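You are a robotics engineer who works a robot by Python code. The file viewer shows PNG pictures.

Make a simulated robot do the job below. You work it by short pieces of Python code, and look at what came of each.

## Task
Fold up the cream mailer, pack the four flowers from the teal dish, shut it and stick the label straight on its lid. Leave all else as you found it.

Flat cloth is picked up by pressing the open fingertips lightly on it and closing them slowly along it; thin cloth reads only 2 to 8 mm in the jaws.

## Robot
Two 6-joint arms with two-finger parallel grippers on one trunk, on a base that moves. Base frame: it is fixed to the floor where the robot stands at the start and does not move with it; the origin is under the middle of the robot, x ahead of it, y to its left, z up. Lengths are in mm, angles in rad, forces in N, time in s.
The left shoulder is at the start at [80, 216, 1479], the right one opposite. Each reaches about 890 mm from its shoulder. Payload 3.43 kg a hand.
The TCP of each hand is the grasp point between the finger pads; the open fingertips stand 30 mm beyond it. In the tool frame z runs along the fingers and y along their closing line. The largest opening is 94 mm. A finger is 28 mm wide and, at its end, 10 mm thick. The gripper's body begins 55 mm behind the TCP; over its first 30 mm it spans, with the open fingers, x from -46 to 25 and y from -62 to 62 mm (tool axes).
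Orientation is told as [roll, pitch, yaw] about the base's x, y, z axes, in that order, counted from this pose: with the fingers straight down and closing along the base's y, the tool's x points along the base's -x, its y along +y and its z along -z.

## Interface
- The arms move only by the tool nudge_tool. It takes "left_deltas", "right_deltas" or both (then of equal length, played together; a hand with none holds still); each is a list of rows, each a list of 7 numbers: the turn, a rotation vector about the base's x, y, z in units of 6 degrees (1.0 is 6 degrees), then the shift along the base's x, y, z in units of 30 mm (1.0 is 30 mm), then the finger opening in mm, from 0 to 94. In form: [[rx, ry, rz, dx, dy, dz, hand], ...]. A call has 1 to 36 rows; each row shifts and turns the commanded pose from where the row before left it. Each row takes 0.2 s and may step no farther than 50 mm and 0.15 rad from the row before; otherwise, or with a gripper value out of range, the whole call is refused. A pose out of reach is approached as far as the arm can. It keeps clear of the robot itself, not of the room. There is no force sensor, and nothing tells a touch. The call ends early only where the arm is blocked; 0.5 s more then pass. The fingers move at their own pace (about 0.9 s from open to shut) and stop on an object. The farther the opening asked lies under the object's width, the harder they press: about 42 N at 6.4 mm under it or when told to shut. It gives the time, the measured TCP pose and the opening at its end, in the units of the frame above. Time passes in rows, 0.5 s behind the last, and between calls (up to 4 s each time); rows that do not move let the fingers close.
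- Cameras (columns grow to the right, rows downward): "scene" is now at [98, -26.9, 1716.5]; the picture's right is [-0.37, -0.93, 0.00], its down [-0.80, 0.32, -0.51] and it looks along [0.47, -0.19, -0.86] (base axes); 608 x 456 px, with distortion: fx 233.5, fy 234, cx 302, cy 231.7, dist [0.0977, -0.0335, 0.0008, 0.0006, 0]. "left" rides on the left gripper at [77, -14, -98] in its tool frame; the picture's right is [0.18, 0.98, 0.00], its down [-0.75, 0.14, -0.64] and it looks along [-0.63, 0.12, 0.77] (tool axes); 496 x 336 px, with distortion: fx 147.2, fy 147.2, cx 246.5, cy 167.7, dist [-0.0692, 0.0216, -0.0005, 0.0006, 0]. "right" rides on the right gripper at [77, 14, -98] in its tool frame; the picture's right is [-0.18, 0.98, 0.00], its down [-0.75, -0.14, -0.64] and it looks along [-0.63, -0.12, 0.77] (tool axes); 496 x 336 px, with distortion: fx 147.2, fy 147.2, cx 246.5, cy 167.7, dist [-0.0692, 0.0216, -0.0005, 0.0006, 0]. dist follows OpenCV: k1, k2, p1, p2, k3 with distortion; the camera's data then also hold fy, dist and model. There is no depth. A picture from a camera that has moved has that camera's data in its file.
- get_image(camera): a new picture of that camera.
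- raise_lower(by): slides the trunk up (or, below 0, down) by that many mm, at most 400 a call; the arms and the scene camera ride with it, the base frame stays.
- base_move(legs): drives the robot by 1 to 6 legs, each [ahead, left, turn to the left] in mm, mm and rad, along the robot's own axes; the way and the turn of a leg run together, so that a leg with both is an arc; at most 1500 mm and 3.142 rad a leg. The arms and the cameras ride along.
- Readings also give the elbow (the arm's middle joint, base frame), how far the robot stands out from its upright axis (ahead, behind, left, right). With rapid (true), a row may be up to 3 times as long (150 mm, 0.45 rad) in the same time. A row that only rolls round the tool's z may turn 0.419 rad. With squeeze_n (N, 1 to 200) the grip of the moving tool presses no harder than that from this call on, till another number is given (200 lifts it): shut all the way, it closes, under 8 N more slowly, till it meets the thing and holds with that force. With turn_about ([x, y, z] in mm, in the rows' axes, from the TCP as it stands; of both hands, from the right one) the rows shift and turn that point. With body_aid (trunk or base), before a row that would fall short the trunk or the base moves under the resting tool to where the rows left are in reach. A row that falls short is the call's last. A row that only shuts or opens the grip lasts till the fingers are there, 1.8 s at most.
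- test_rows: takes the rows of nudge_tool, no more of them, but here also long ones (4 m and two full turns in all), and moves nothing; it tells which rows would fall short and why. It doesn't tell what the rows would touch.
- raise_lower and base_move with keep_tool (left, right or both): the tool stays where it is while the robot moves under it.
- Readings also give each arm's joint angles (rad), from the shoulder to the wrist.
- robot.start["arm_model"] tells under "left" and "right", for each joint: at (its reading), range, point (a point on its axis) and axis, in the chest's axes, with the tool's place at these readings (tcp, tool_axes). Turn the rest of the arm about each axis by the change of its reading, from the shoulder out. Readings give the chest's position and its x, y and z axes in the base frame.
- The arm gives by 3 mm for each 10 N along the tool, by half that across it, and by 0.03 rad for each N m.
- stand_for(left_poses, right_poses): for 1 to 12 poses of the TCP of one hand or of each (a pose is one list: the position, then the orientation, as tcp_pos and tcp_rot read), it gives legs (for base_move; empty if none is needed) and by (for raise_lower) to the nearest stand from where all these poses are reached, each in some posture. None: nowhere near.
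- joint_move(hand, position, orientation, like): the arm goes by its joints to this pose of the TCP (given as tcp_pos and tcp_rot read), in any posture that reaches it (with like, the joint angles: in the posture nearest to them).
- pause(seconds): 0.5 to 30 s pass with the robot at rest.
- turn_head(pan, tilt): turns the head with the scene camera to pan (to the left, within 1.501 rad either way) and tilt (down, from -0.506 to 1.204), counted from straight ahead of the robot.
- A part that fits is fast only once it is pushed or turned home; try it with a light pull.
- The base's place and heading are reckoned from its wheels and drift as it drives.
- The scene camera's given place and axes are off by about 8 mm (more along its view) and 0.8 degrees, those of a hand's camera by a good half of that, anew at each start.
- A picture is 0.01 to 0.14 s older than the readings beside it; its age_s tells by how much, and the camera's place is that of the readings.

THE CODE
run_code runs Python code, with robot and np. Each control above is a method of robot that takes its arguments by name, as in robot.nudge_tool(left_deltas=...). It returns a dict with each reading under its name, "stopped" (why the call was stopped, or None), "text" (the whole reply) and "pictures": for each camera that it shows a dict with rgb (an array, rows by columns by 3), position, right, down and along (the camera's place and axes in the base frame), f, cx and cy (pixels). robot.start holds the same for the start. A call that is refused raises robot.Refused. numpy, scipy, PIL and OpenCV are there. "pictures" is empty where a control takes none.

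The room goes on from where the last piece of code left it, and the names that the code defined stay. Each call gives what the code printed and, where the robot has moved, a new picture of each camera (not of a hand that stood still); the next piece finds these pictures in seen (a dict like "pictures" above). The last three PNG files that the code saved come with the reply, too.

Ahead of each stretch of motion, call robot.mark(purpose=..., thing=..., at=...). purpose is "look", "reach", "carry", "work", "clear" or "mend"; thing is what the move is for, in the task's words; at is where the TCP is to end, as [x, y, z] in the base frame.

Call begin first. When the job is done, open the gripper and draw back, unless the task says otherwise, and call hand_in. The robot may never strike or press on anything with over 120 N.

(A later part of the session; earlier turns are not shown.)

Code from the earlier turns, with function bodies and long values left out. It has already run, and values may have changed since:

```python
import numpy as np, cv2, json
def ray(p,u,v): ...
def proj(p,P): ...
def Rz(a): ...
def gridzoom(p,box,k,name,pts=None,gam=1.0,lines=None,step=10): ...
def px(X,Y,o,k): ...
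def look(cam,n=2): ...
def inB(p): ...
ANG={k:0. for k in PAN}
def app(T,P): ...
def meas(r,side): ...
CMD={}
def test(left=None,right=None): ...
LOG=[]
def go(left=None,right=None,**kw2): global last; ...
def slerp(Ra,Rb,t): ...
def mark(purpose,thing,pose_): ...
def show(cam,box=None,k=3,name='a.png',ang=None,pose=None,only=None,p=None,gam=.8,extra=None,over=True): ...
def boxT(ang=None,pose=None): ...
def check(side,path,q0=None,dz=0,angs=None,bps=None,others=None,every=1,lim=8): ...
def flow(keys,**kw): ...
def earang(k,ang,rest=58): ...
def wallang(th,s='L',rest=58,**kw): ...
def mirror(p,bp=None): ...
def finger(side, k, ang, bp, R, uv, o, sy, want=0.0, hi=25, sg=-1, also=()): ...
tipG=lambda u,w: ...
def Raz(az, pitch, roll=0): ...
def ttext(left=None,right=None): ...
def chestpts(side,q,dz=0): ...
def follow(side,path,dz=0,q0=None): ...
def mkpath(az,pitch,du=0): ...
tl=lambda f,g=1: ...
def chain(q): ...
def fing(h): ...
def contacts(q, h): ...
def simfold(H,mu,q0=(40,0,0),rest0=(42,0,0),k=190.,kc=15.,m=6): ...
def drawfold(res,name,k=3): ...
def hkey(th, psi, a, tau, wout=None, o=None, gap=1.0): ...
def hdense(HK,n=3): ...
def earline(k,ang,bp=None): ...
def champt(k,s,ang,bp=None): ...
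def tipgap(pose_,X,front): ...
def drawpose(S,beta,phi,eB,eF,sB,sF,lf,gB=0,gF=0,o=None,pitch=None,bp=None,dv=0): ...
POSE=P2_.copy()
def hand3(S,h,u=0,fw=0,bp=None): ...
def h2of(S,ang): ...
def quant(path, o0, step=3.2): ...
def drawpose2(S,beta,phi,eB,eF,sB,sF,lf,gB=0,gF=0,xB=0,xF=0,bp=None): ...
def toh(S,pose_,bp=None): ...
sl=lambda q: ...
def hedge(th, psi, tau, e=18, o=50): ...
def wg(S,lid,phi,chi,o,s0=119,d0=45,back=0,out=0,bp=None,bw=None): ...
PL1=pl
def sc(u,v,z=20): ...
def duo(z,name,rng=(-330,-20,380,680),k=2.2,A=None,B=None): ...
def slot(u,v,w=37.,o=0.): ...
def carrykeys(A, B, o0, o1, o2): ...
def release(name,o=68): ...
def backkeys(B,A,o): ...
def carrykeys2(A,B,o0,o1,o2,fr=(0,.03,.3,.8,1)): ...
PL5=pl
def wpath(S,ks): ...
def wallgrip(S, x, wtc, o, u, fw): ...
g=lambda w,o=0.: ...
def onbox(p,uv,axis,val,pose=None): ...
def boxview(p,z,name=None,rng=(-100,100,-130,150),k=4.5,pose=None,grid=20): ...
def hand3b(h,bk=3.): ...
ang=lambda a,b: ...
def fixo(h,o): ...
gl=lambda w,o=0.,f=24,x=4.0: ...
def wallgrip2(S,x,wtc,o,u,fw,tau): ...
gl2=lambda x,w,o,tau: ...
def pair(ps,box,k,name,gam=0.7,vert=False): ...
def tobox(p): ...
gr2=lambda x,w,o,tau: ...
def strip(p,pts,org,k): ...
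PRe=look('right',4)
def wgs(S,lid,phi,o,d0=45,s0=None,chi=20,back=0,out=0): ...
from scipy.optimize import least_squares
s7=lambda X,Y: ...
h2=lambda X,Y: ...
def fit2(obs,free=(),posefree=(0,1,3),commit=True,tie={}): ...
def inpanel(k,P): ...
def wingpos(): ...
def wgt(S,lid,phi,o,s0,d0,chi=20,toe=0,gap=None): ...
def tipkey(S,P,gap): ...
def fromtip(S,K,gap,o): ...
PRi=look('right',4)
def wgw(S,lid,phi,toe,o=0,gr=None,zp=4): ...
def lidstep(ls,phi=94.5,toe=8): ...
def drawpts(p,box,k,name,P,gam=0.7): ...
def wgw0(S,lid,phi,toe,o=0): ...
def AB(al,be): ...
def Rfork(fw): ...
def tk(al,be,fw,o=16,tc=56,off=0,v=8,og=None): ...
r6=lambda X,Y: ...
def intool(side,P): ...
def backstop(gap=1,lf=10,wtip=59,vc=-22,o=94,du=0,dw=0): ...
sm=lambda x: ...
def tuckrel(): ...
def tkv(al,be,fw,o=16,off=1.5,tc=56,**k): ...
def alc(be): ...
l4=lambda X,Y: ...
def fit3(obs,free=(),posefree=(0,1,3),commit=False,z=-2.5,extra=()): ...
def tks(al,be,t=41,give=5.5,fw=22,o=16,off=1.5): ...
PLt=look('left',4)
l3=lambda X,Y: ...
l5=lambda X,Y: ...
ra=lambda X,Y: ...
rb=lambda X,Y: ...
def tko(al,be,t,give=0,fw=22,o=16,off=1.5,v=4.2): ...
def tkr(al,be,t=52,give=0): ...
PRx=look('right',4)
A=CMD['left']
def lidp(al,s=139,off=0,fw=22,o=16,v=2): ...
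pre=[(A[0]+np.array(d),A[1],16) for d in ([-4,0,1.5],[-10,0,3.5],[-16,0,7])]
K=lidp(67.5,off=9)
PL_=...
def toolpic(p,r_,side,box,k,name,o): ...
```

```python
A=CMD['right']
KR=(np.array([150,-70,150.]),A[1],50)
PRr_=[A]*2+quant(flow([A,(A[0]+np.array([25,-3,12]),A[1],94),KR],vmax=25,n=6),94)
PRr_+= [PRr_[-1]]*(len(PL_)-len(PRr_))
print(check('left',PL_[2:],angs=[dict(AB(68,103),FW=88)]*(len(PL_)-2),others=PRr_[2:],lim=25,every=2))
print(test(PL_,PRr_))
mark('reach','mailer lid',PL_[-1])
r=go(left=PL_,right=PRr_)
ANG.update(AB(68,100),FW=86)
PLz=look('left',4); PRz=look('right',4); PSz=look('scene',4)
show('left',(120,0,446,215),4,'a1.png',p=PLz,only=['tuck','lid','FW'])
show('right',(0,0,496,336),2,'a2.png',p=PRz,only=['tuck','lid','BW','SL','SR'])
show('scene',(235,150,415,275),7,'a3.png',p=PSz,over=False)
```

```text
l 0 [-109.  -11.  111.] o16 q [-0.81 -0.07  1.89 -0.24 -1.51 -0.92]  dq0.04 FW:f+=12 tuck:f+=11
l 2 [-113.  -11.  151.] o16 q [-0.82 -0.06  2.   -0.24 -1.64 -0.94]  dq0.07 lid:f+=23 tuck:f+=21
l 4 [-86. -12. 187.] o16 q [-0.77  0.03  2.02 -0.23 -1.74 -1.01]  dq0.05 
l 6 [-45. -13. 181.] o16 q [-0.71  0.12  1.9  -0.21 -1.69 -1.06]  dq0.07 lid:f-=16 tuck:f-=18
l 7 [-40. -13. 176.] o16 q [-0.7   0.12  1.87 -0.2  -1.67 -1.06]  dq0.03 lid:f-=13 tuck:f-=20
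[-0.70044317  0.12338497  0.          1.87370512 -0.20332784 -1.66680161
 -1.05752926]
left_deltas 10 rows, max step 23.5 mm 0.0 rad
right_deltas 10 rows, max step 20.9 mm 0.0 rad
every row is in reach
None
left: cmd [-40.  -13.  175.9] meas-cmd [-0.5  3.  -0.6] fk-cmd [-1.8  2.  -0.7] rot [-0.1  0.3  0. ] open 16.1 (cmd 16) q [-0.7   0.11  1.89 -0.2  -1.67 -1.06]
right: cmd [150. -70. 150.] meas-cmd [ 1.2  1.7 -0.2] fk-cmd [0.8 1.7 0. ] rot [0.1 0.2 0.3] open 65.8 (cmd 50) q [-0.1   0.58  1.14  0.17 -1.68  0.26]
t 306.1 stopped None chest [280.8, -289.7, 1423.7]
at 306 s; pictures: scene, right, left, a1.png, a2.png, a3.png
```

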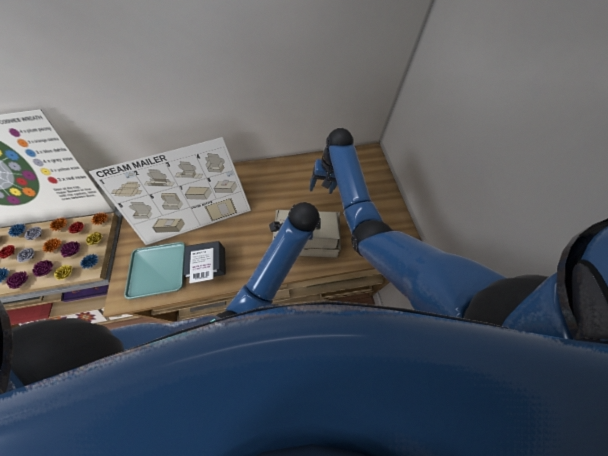

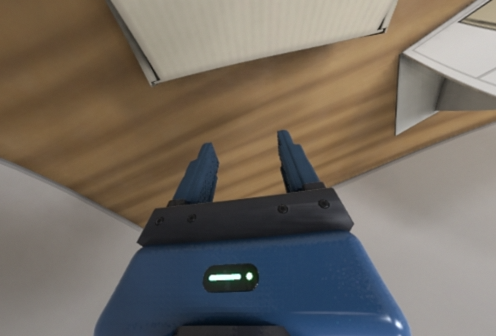

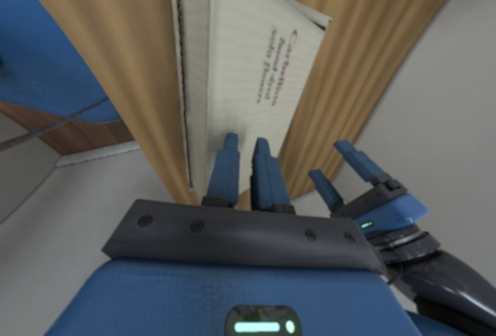

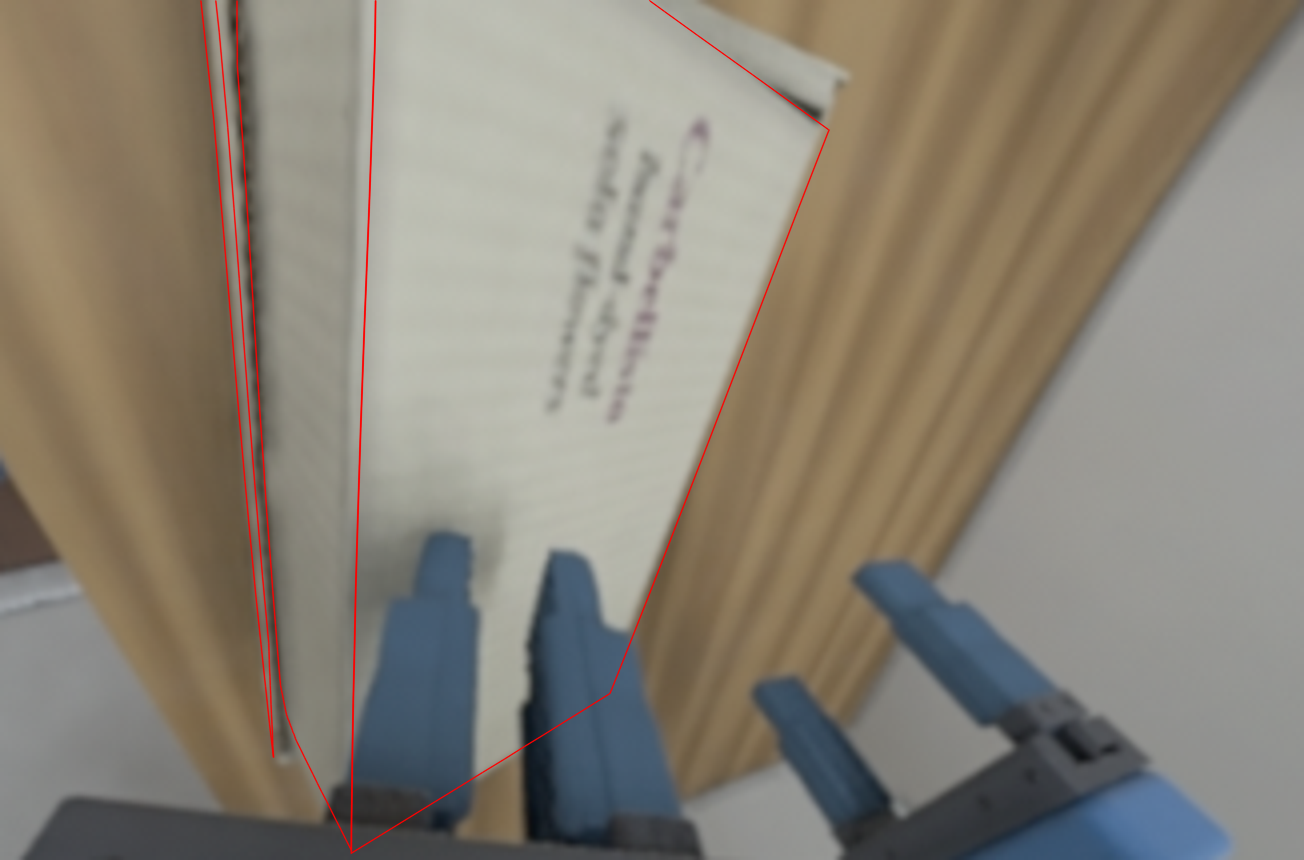

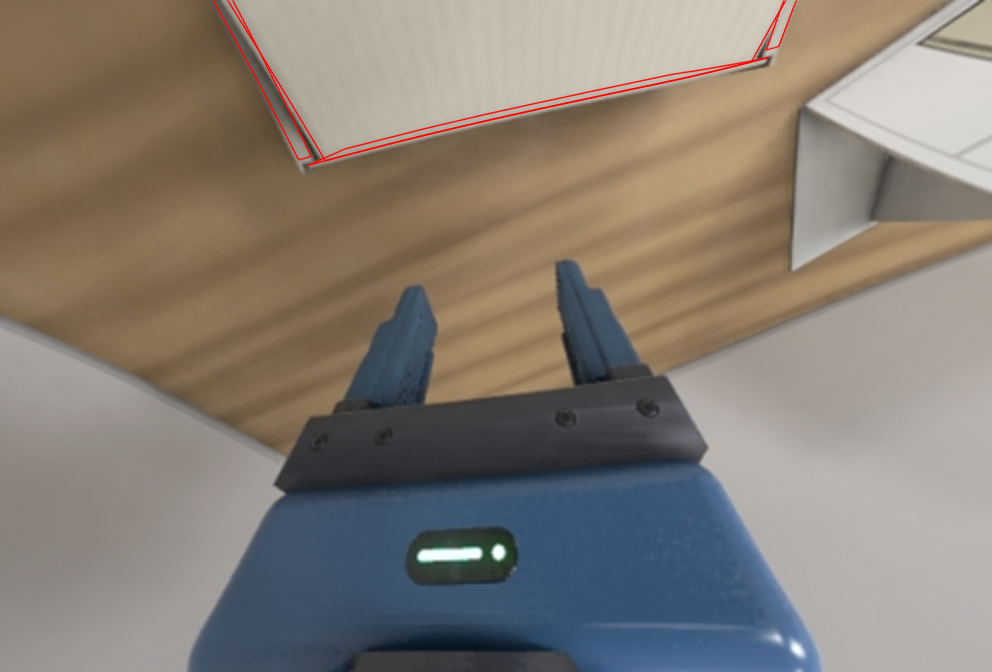

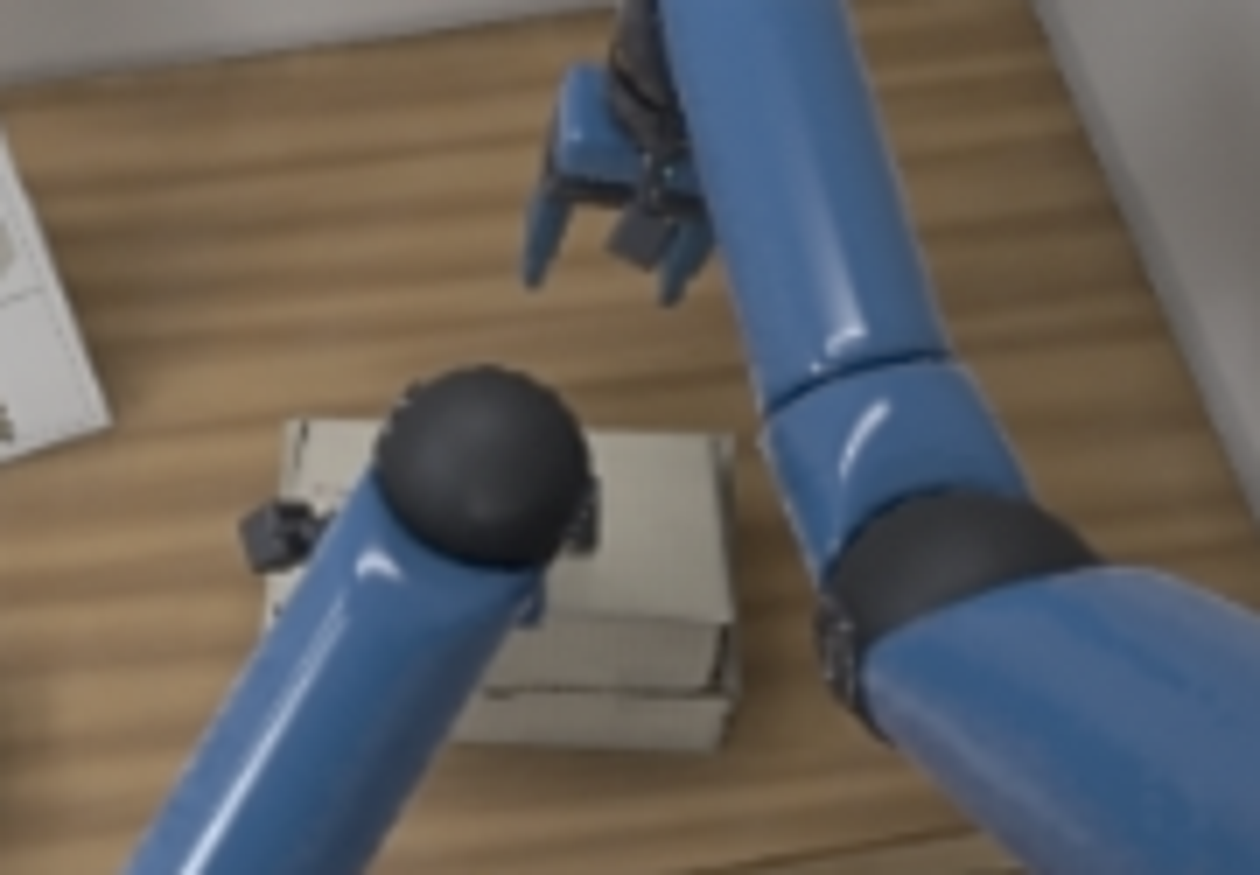

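```python
POSE[:]=[-1,-15,0,-0.2,0,0]
PL_=[lidp(a) for a in (67.5,71,76,81,85.5,88.5,90.3,91)]
mark('work','mailer lid',PL_[-1])
r=go(left=PL_)
ANG.update(AB(90,90),FW=88)
PL_a=look('left',4); PR_a=look('right',4); PS_a=look('scene',4)
show('left',(120,0,446,215),4,'a1.png',p=PL_a,over=False)
show('right',(90,0,410,110),4,'a2.png',p=PR_a,over=False)
show('scene',(235,150,415,275),7,'a3.png',p=PS_a,over=False)
```

```text
left: cmd [-55.4 -12.8 112.1] meas-cmd [-2.2  1.1  0.6] fk-cmd [-1.3  0.4  0.2] rot [-0.1  0.3  0.2] open 16.1 (cmd 16) q [-0.72  0.04  1.77 -0.21 -1.49 -1.  ]
right: cmd [150. -70. 150.] meas-cmd [ 0.7  1.7 -0. ] fk-cmd [0.5 1.5 0.8] rot [0.1 0.3 0.3] open 50.1 (cmd 50) q [-0.1   0.58  1.14  0.17 -1.68  0.26]
t 308.1 stopped None chest [280.5, -289.8, 1423.7]
at 308 s; pictures: scene, right, left, a1.png, a2.png, a3.png
```

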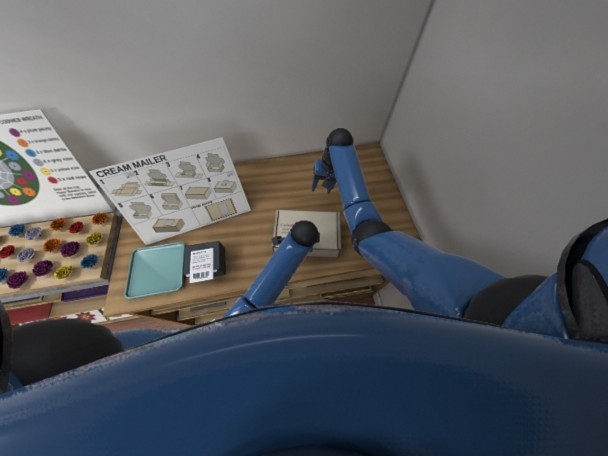

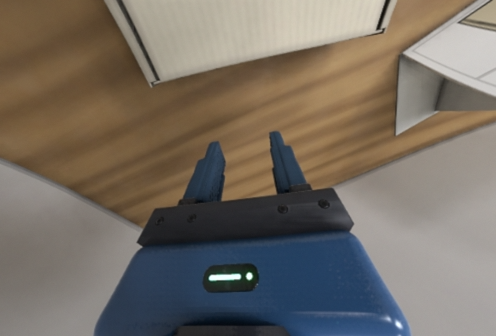

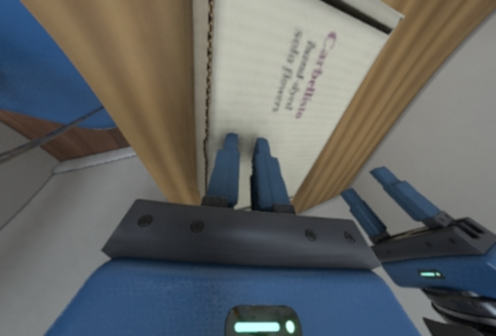

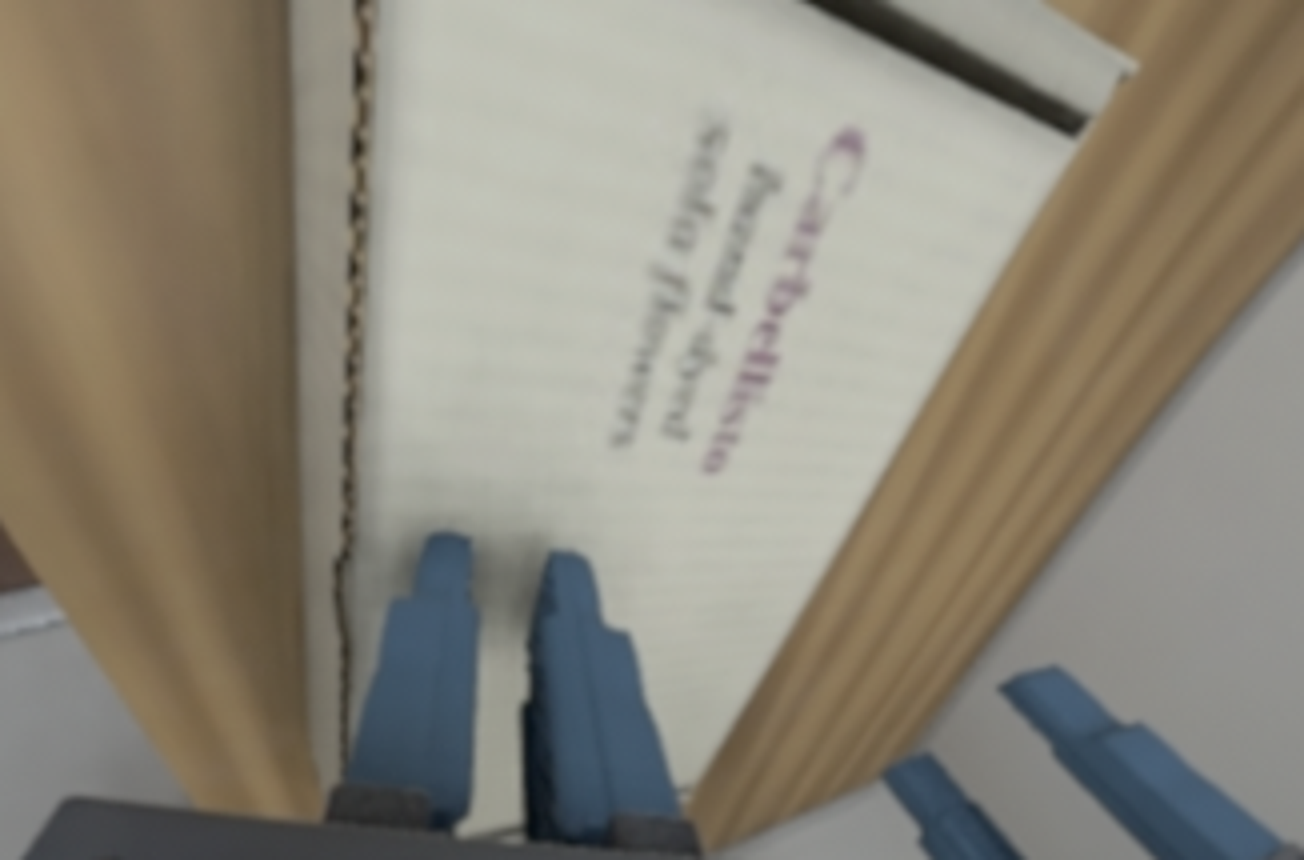

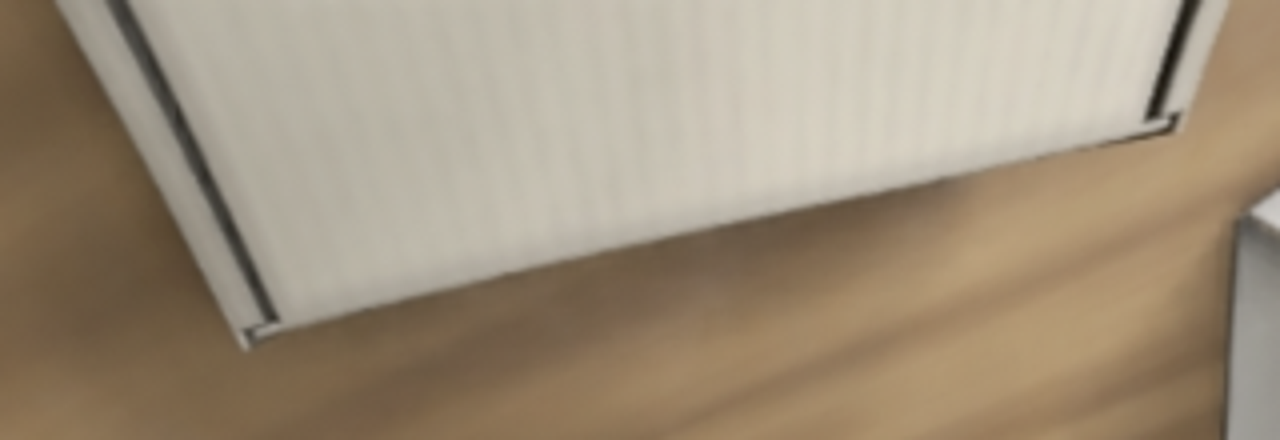

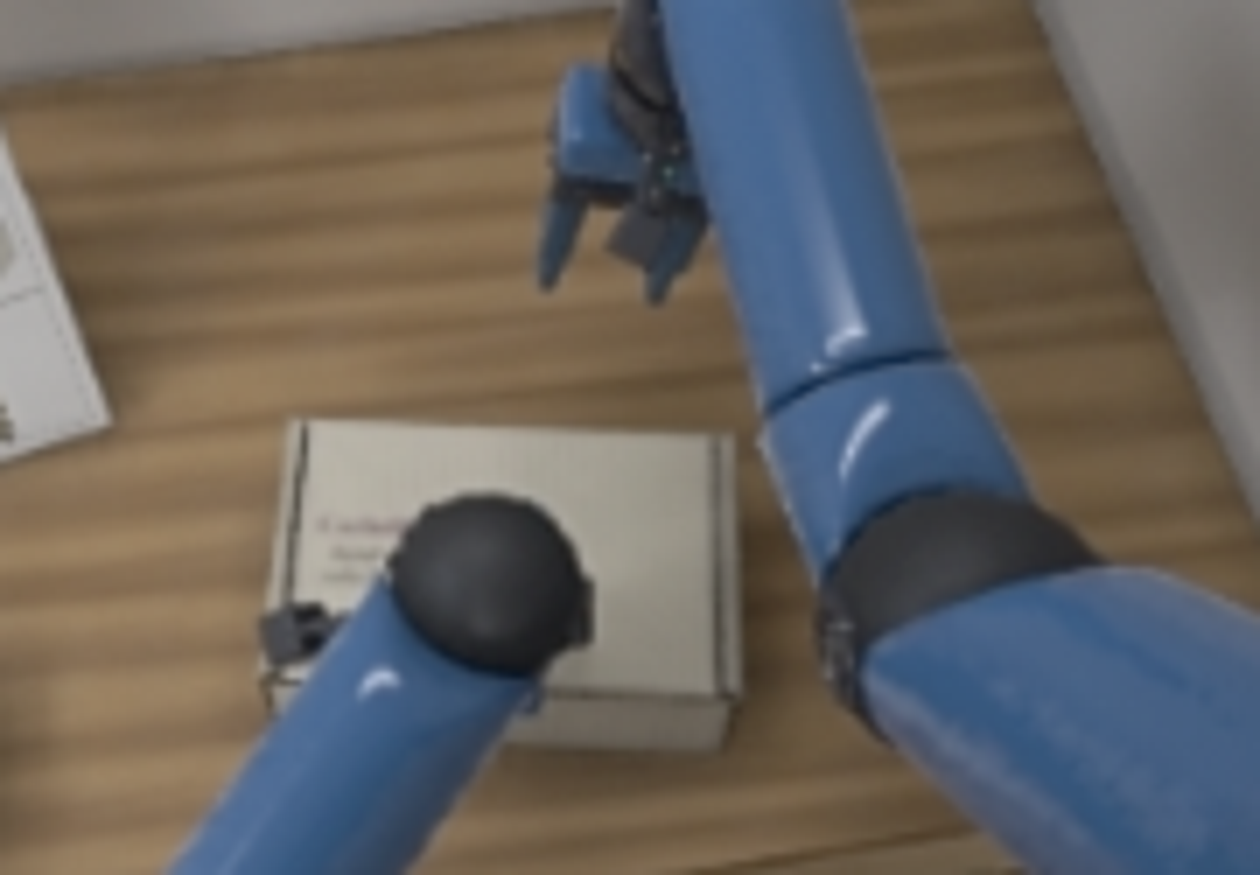

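```python
PS_b=look('scene',10)
gridzoom(PS_b,(170,230,240,295),14,'a1.png',step=50,gam=0.8)
pair([PL1,PL5],(0,0,300,336),2,'a2.png',0.8)
pair([PRe],(380,105,496,185),10,'a3.png',0.7)
```

```text
at 308 s; pictures: a1.png, a2.png, a3.png
```

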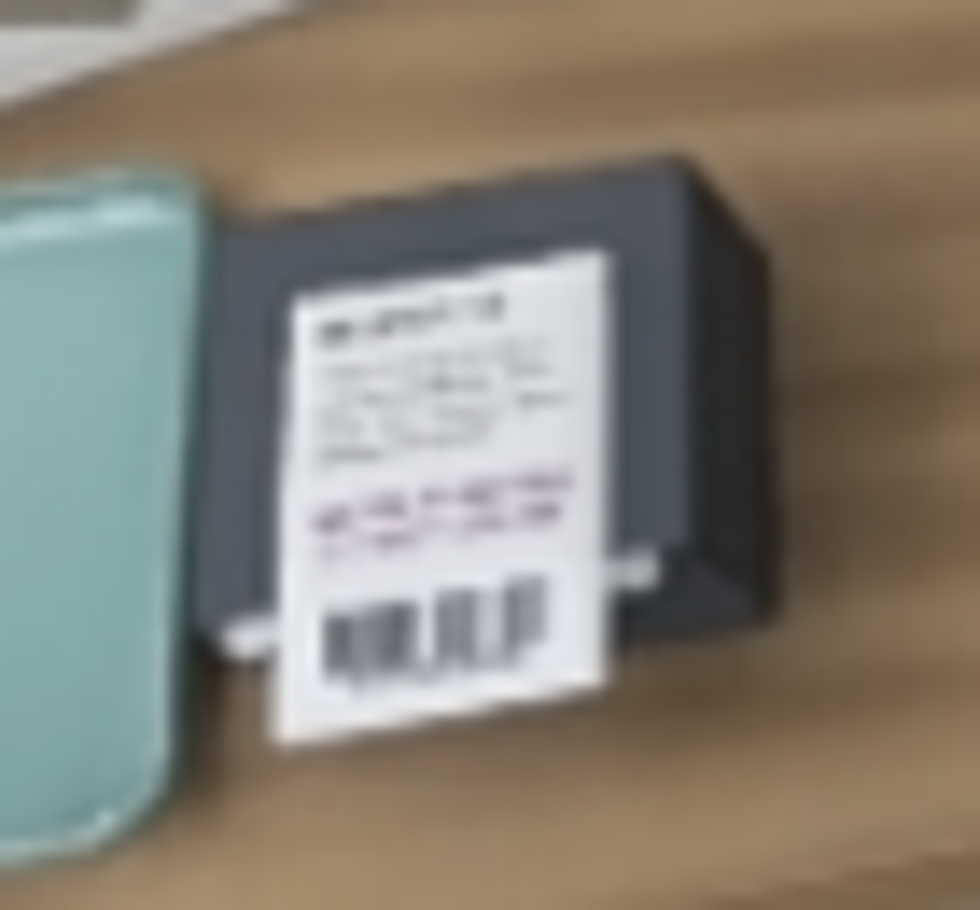

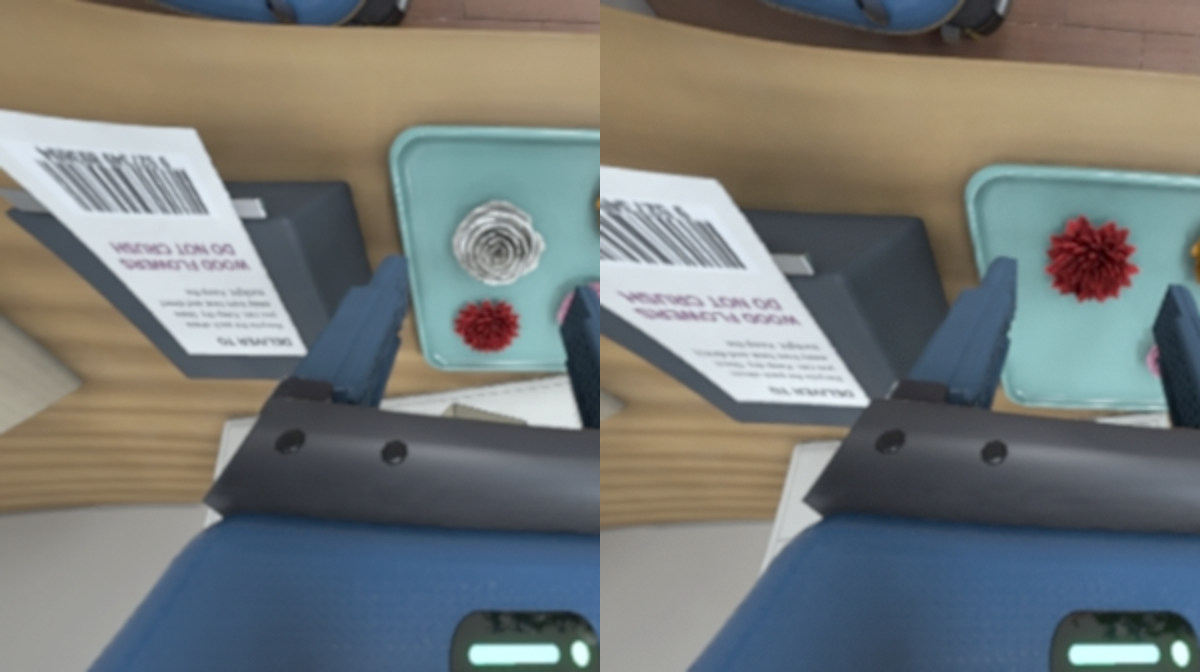

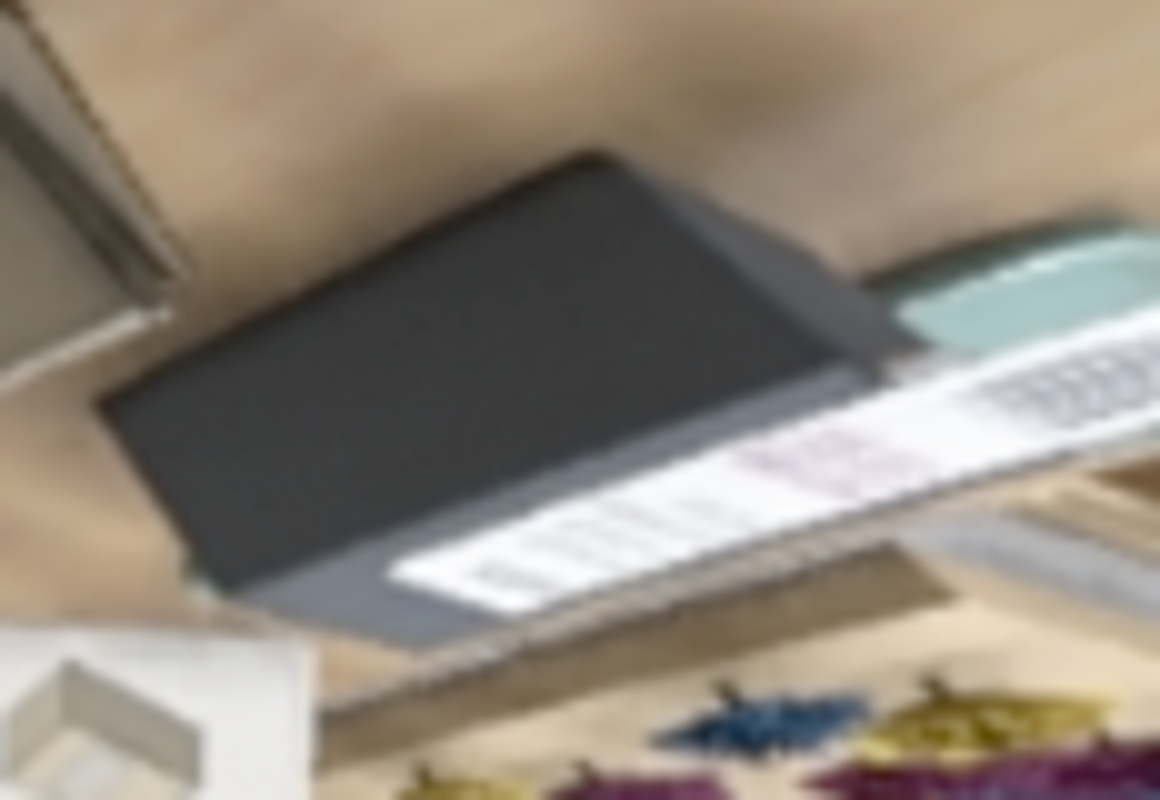

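```python
s14=lambda X,Y:px(X,Y,(170,230),14); r10=lambda X,Y:px(X,Y,(380,105),10)
# label frame: a along the label from its near end (0) to far end (L); b to the left
def lab(x,a,b,dz=0):
    u,v,w,yaw,L,Wd=x[:6]; c,s=np.cos(np.radians(yaw)),np.sin(np.radians(yaw))
    a=a*L; b=b*Wd/2
    return np.array([u+c*a-s*b,v+s*a+c*b,w+dz])
LO=[(PL1,(0,1),h2(194,129)),(PL1,(1,-1),h2(189,354)),(PL1,(1,1),h2(306,355)),(PL5,(0,1),h2(118,179)),(PL5,(1,-1),h2(135,402)),(PL5,(1,1),h2(268,405)),
 (PS_b,(1,1),s14(293,297)),(PS_b,(1,-1),s14(607,250)),(PS_b,(0,-1),s14(608,683)),(PS_b,(0,1),s14(276,745)),(PRe,(1,-1),r10(385,575)),(PRe,(1,1),r10(520,615))]
def rs(x): return np.concatenate([np.ravel(proj(inB(p),lab(x,a,b,(x[6] if a==0 else 0))[None]))-np.array(uv) for p,(a,b),uv in LO])
f=least_squares(rs,[-210,340,80,12,118,80,0]); XL=f.x; print(np.round(XL,1),np.round(f.fun,1))
def inlab(P,x=None):
    x=XL if x is None else x
    return Rz(-np.radians(x[3]))@(np.array(P)-x[:3])
def onw(p,uv,w):
    q=inB(p); d=np.ravel(ray(q,*uv))[-3:]; return q['position']+d*(w-q['position'][2])/d[2]
for n,p,uv in (('bar front L',PL1,h2(260,199)),('bar back L',PL1,h2(265,217)),('top front L',PL1,h2(292,218)),('top front R',PL1,h2(8,212)),('top far R',PL1,h2(185,378)),('bar front L5',PL5,h2(206,257)),('bar back L5',PL5,h2(212,275))):
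    print(n,np.round(inlab(onw(p,uv,XL[2]-1)),1))
for n,p,uv in (('foot front L',PL1,h2(348,181)),('foot',PRe,r10(597,148)),('foot back',PRe,r10(97,405)),('foot S',PS_b,s14(775,622))):
    print(n,np.round(inlab(onw(p,uv,0)),1))
```

```text
[-208.4  334.3   72.8   12.7  112.6   75.2   -4.2] [ 1.   2.3 -0.1  1.2  0.1  1.2 -0.7 -2.  -0.2 -1.4  0.2 -0.4 -0.2  0.5
 -0.7  0.2 -0.2 -0.   0.2 -0.2  0.1 -0.5  0.1 -0.5]
bar front L [22.3 52.9 -1. ]
bar back L [29.7 51.5 -1. ]
top front L [30.3 63.4 -1. ]
top front R [ 30.2 -51.5  -1. ]
top far R [133.6 -55.4  -1. ]
bar front L5 [25.3 52.5 -1. ]
bar back L5 [32.7 50.5 -1. ]
foot front L [ 30.5  60.1 -72.8]
foot [ 32.4 -57.8 -72.8]
foot back [139.3 -57.3 -72.8]
foot S [ 31.2 -58.4 -72.8]
at 308 s; pictures: none, as the robot has not moved
```

```python
def Rlab(yaw,fw):
    f=np.radians(fw); z=np.array([np.sin(f),0,-np.cos(f)]); y=np.array([0,1.,0])
    return Rz(np.radians(yaw))@np.c_[np.cross(y,z),y,z]
def labgrip(x,a=20.5,depth=4.5,fw=8,o=94,h=0,wl=None):
    # far tip corner (x=-14,z=30) at distance a from the near end, depth below the label
    R=Rlab(x[3],fw); C=np.array([x[0],x[1],(x[2] if wl is None else wl)-depth+h])+Rz(np.radians(x[3]))@np.array([a,0,0])
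    return (C-R@np.array([-14,0,30]),R,o)
A=CMD['left']; KH=labgrip(XL,a=14,h=38,wl=71)
keys=[A,(A[0]+np.array([-4,6,30]),A[1],30),(np.array([-110,130,165.]),slerp(A[1],KH[1],0.5),80),(KH[0]+np.array([4,-40,22]),slerp(A[1],KH[1],0.93),94),KH]
PL_=quant(flow(keys,vmax=40,wmax=0.14),16)
print(len(PL_)); print(check('left',PL_,lim=20,every=2)); print(test(PL_,None))
G=labgrip(XL,wl=71)
print(check('left',[G,labgrip(XL,a=30,h=55,fw=-4,wl=71)],q0=np.array(check('left',PL_[-1:]))))
```

```text
16
l 0 [-57. -10. 128.] o23 q [-0.72  0.05  1.81 -0.21 -1.53 -1.02]  dq0.04 lid:f-=14 tuck:f-=18
l 2 [-69.  26. 170.] o48 q [-0.66  0.02  1.99 -0.2  -1.69 -0.91]  dq0.09 
l 4 [-80.  64. 171.] o62 q [-0.58 -0.03  2.05 -0.19 -1.74 -0.72]  dq0.10 
l 6 [-97. 104. 167.] o73 q [-0.48 -0.1   2.11 -0.17 -1.76 -0.54]  dq0.09 
l 8 [-121.  148.  165.] o79 q [-0.36 -0.17  2.18 -0.13 -1.78 -0.38]  dq0.07 
l 10 [-155.  198.  166.] o83 q [-0.18 -0.26  2.27 -0.08 -1.81 -0.28]  dq0.10 
l 12 [-194.  258.  163.] o88 q [ 0.11 -0.34  2.33 -0.01 -1.82 -0.27]  dq0.16 
l 14 [-212.  323.  139.] o94 q [ 0.41 -0.31  2.23  0.04 -1.78 -0.34]  dq0.13 
l 15 [-212.  333.  132.] o94 q [ 0.45 -0.3   2.2   0.05 -1.77 -0.35]  dq0.04 disp:f-=24
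[ 0.44853579 -0.29701487  0.          2.20210145  0.04991853 -1.77428976
 -0.34629021]
left_deltas 16 rows, max step 38.5 mm 0.135 rad
every row is in reach
None
l 0 [-212.  333.  132.] o94 q [ 0.45 -0.3   2.2   0.05 -1.77 -0.35]  dq1.17 disp:f-=24
l 0 [-206.  335.   94.] o94 q [ 0.44 -0.3   2.08  0.05 -1.65 -0.34]  dq0.12 disp:f-=-4
l 1 [-191.  338.  152.] o94 q [ 0.37 -0.1   2.1  -0.02 -2.01 -0.29] ERR 17 dq0.35 
[ 0.37299688 -0.10484787  0.          2.1036511  -0.02232916 -2.00713
 -0.29399264]
at 308 s; pictures: scene
```

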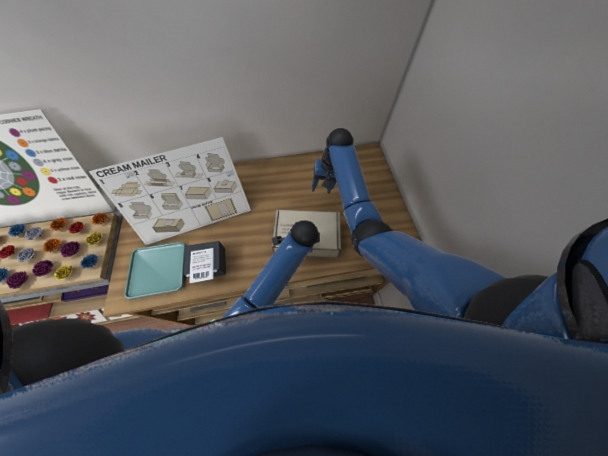

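```python
print(XL)
for p in PL_: print(np.round(p[0],1), round(p[2],1))
p=look('scene',4)
show('scene',(150,120,430,320),4,'a.png',p=p,over=False)
```

```text
[-208.44410946  334.30627882   72.84654884   12.69994472  112.55794463
   75.22190463   -4.17648863]
[-57.4 -10.4 127.9] 23.0
[-63.3   5.1 160.3] 38.6
[-68.8  25.8 169.9] 48.3
[-74.3  45.1 171.7] 55.4
[-80.5  64.3 170.9] 61.5
[-87.8  83.8 169.1] 67.3
[-96.6 104.  167. ] 73.0
[-107.3  125.1  165.3] 78.7
[-120.7  147.6  164.7] 78.7
[-136.7  171.7  165.1] 83.5
[-155.   198.   165.8] 83.5
[-174.6  226.6  165.9] 88.0
[-193.9  258.4  163.4] 88.0
[-208.3  293.   154.4] 88.0
[-212.2  323.2  138.6] 94.0
[-212.4  333.4  132.3] 94.0
at 308 s; pictures: a.png
```

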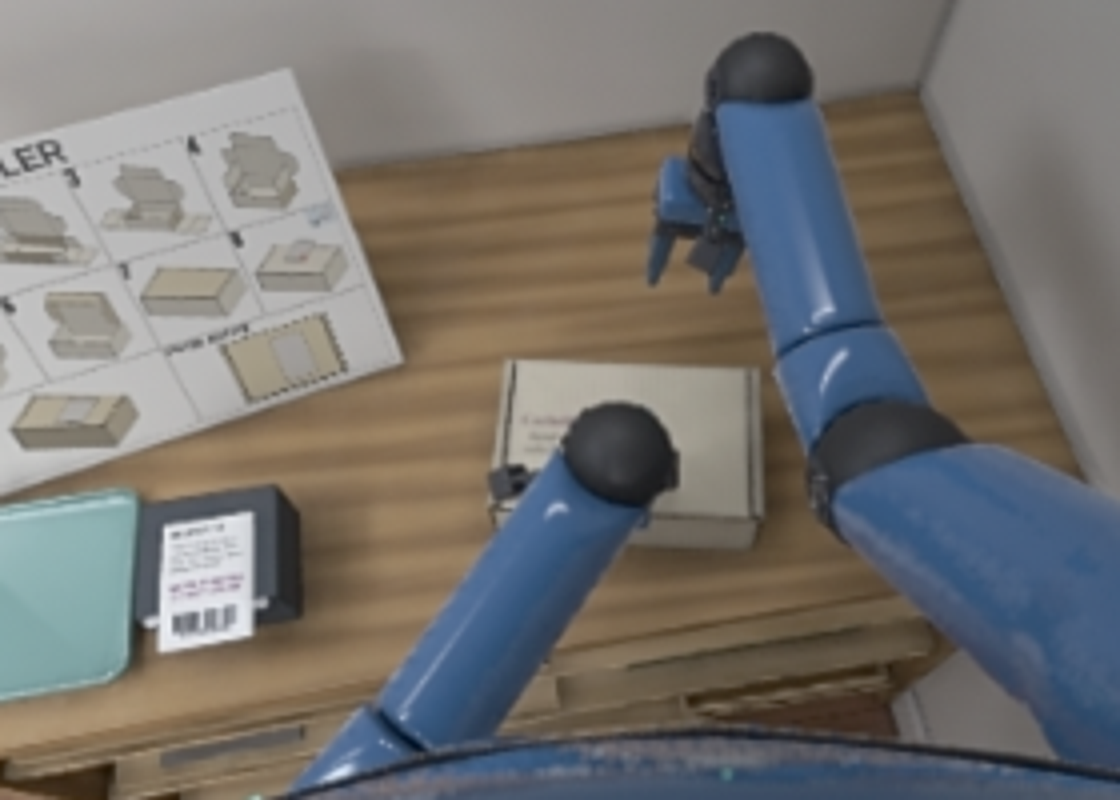

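```python
mark('reach','label',PL_[-1]); r=go(left=PL_)
ps=look('scene',4); pl=look('left',4)
show('scene',(170,150,400,310),5,'a.png',p=ps,over=False)
show('left',(0,0,496,336),2,'b.png',p=pl,over=False)
```

```text
left: cmd [-212.4  333.4  132.3] meas-cmd [-0.1  1.3  0.2] fk-cmd [-0.1  1.7  1. ] rot [-0.3 -0.3  0. ] open 94.0 (cmd 94) q [ 0.47 -0.3   2.21  0.06 -1.78 -0.36]
right: cmd [150. -70. 150.] meas-cmd [ 0.9  1.5 -0.1] fk-cmd [0.7 1.5 0.7] rot [0.1 0.3 0.3] open 50.1 (cmd 50) q [-0.1   0.58  1.14  0.17 -1.68  0.26]
t 311.9 stopped None chest [280.8, -289.9, 1423.7]
at 312 s; pictures: scene, left, a.png, b.png
```

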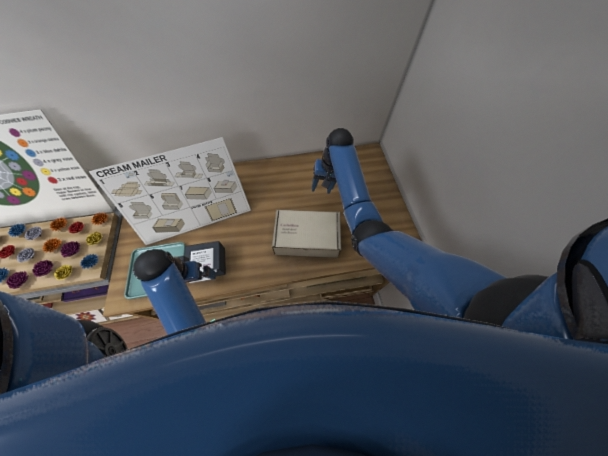

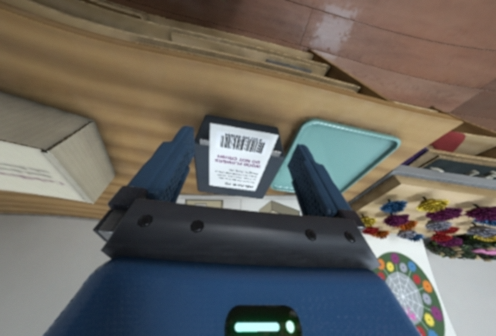

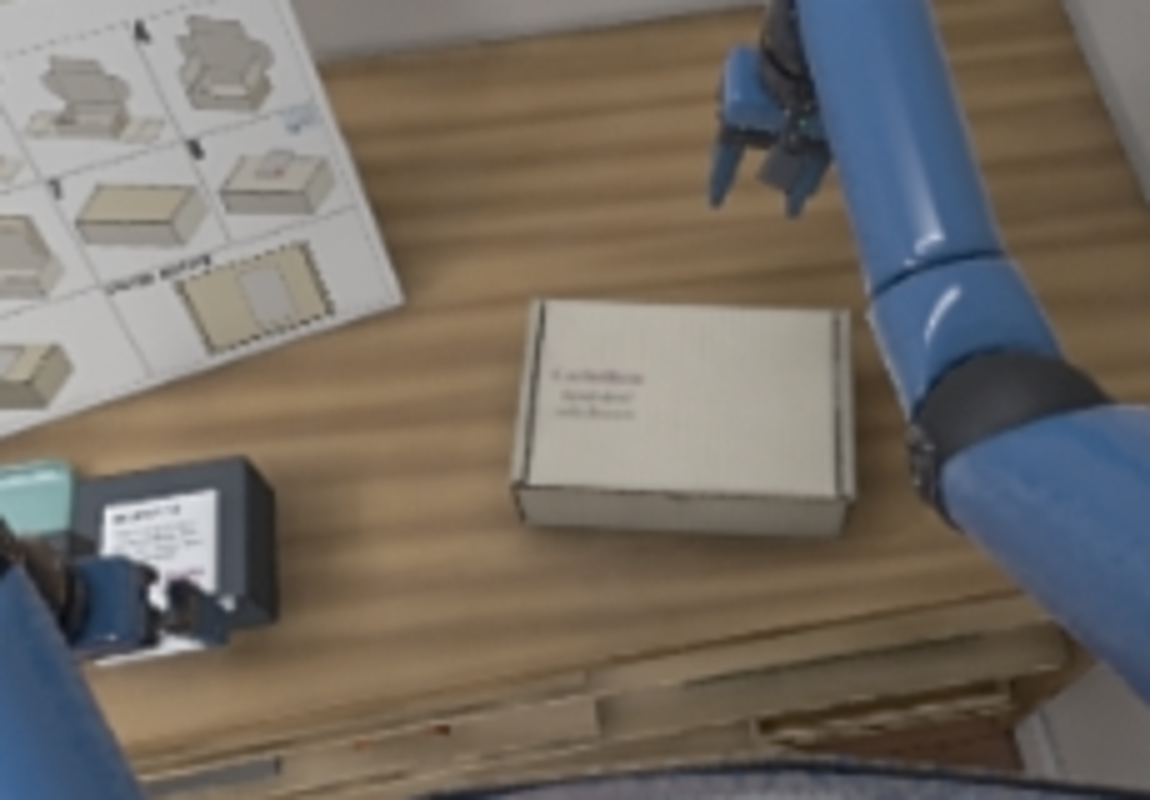

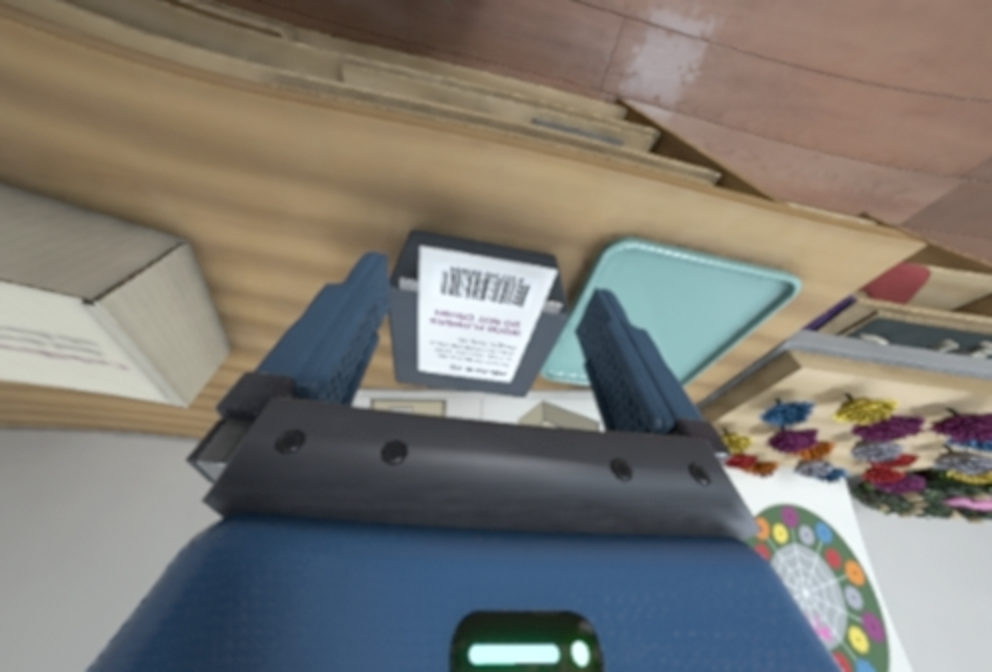

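```python
pl=look('left',8); PLH=pl
cs=[lab(XL,a,b) for a,b in [(0,-1),(0,1),(1,1),(1,-1),(0,-1)]]
drawpts(pl,(180,100,320,210),8,'a.png',[cs])
gridzoom(pl,(180,100,320,210),8,'b.png',step=10)
for c in cs[:4]: print(np.round(proj(inB(pl),c),1))
print([(o[1:] ) for o in LO])
```

```text
[[209.8 123.3]]
[[278.  134.9]]
[[255.4 190.1]]
[[210.  184.4]]
[((0, 1), array([96.5, 64. ])), ((1, -1), array([ 94. , 176.5])), ((1, 1), array([152.5, 177. ])), ((0, 1), array([58.5, 89. ])), ((1, -1), array([ 67. , 200.5])), ((1, 1), array([133.5, 202. ])), ((1, 1), array([190.42857143, 250.71428571])), ((1, -1), array([212.85714286, 247.35714286])), ((0, -1), array([212.92857143, 278.28571429])), ((0, 1), array([189.21428571, 282.71428571])), ((1, -1), array([418., 162.])), ((1, 1), array([431.5, 166. ]))]
at 312 s; pictures: a.png, b.png
```

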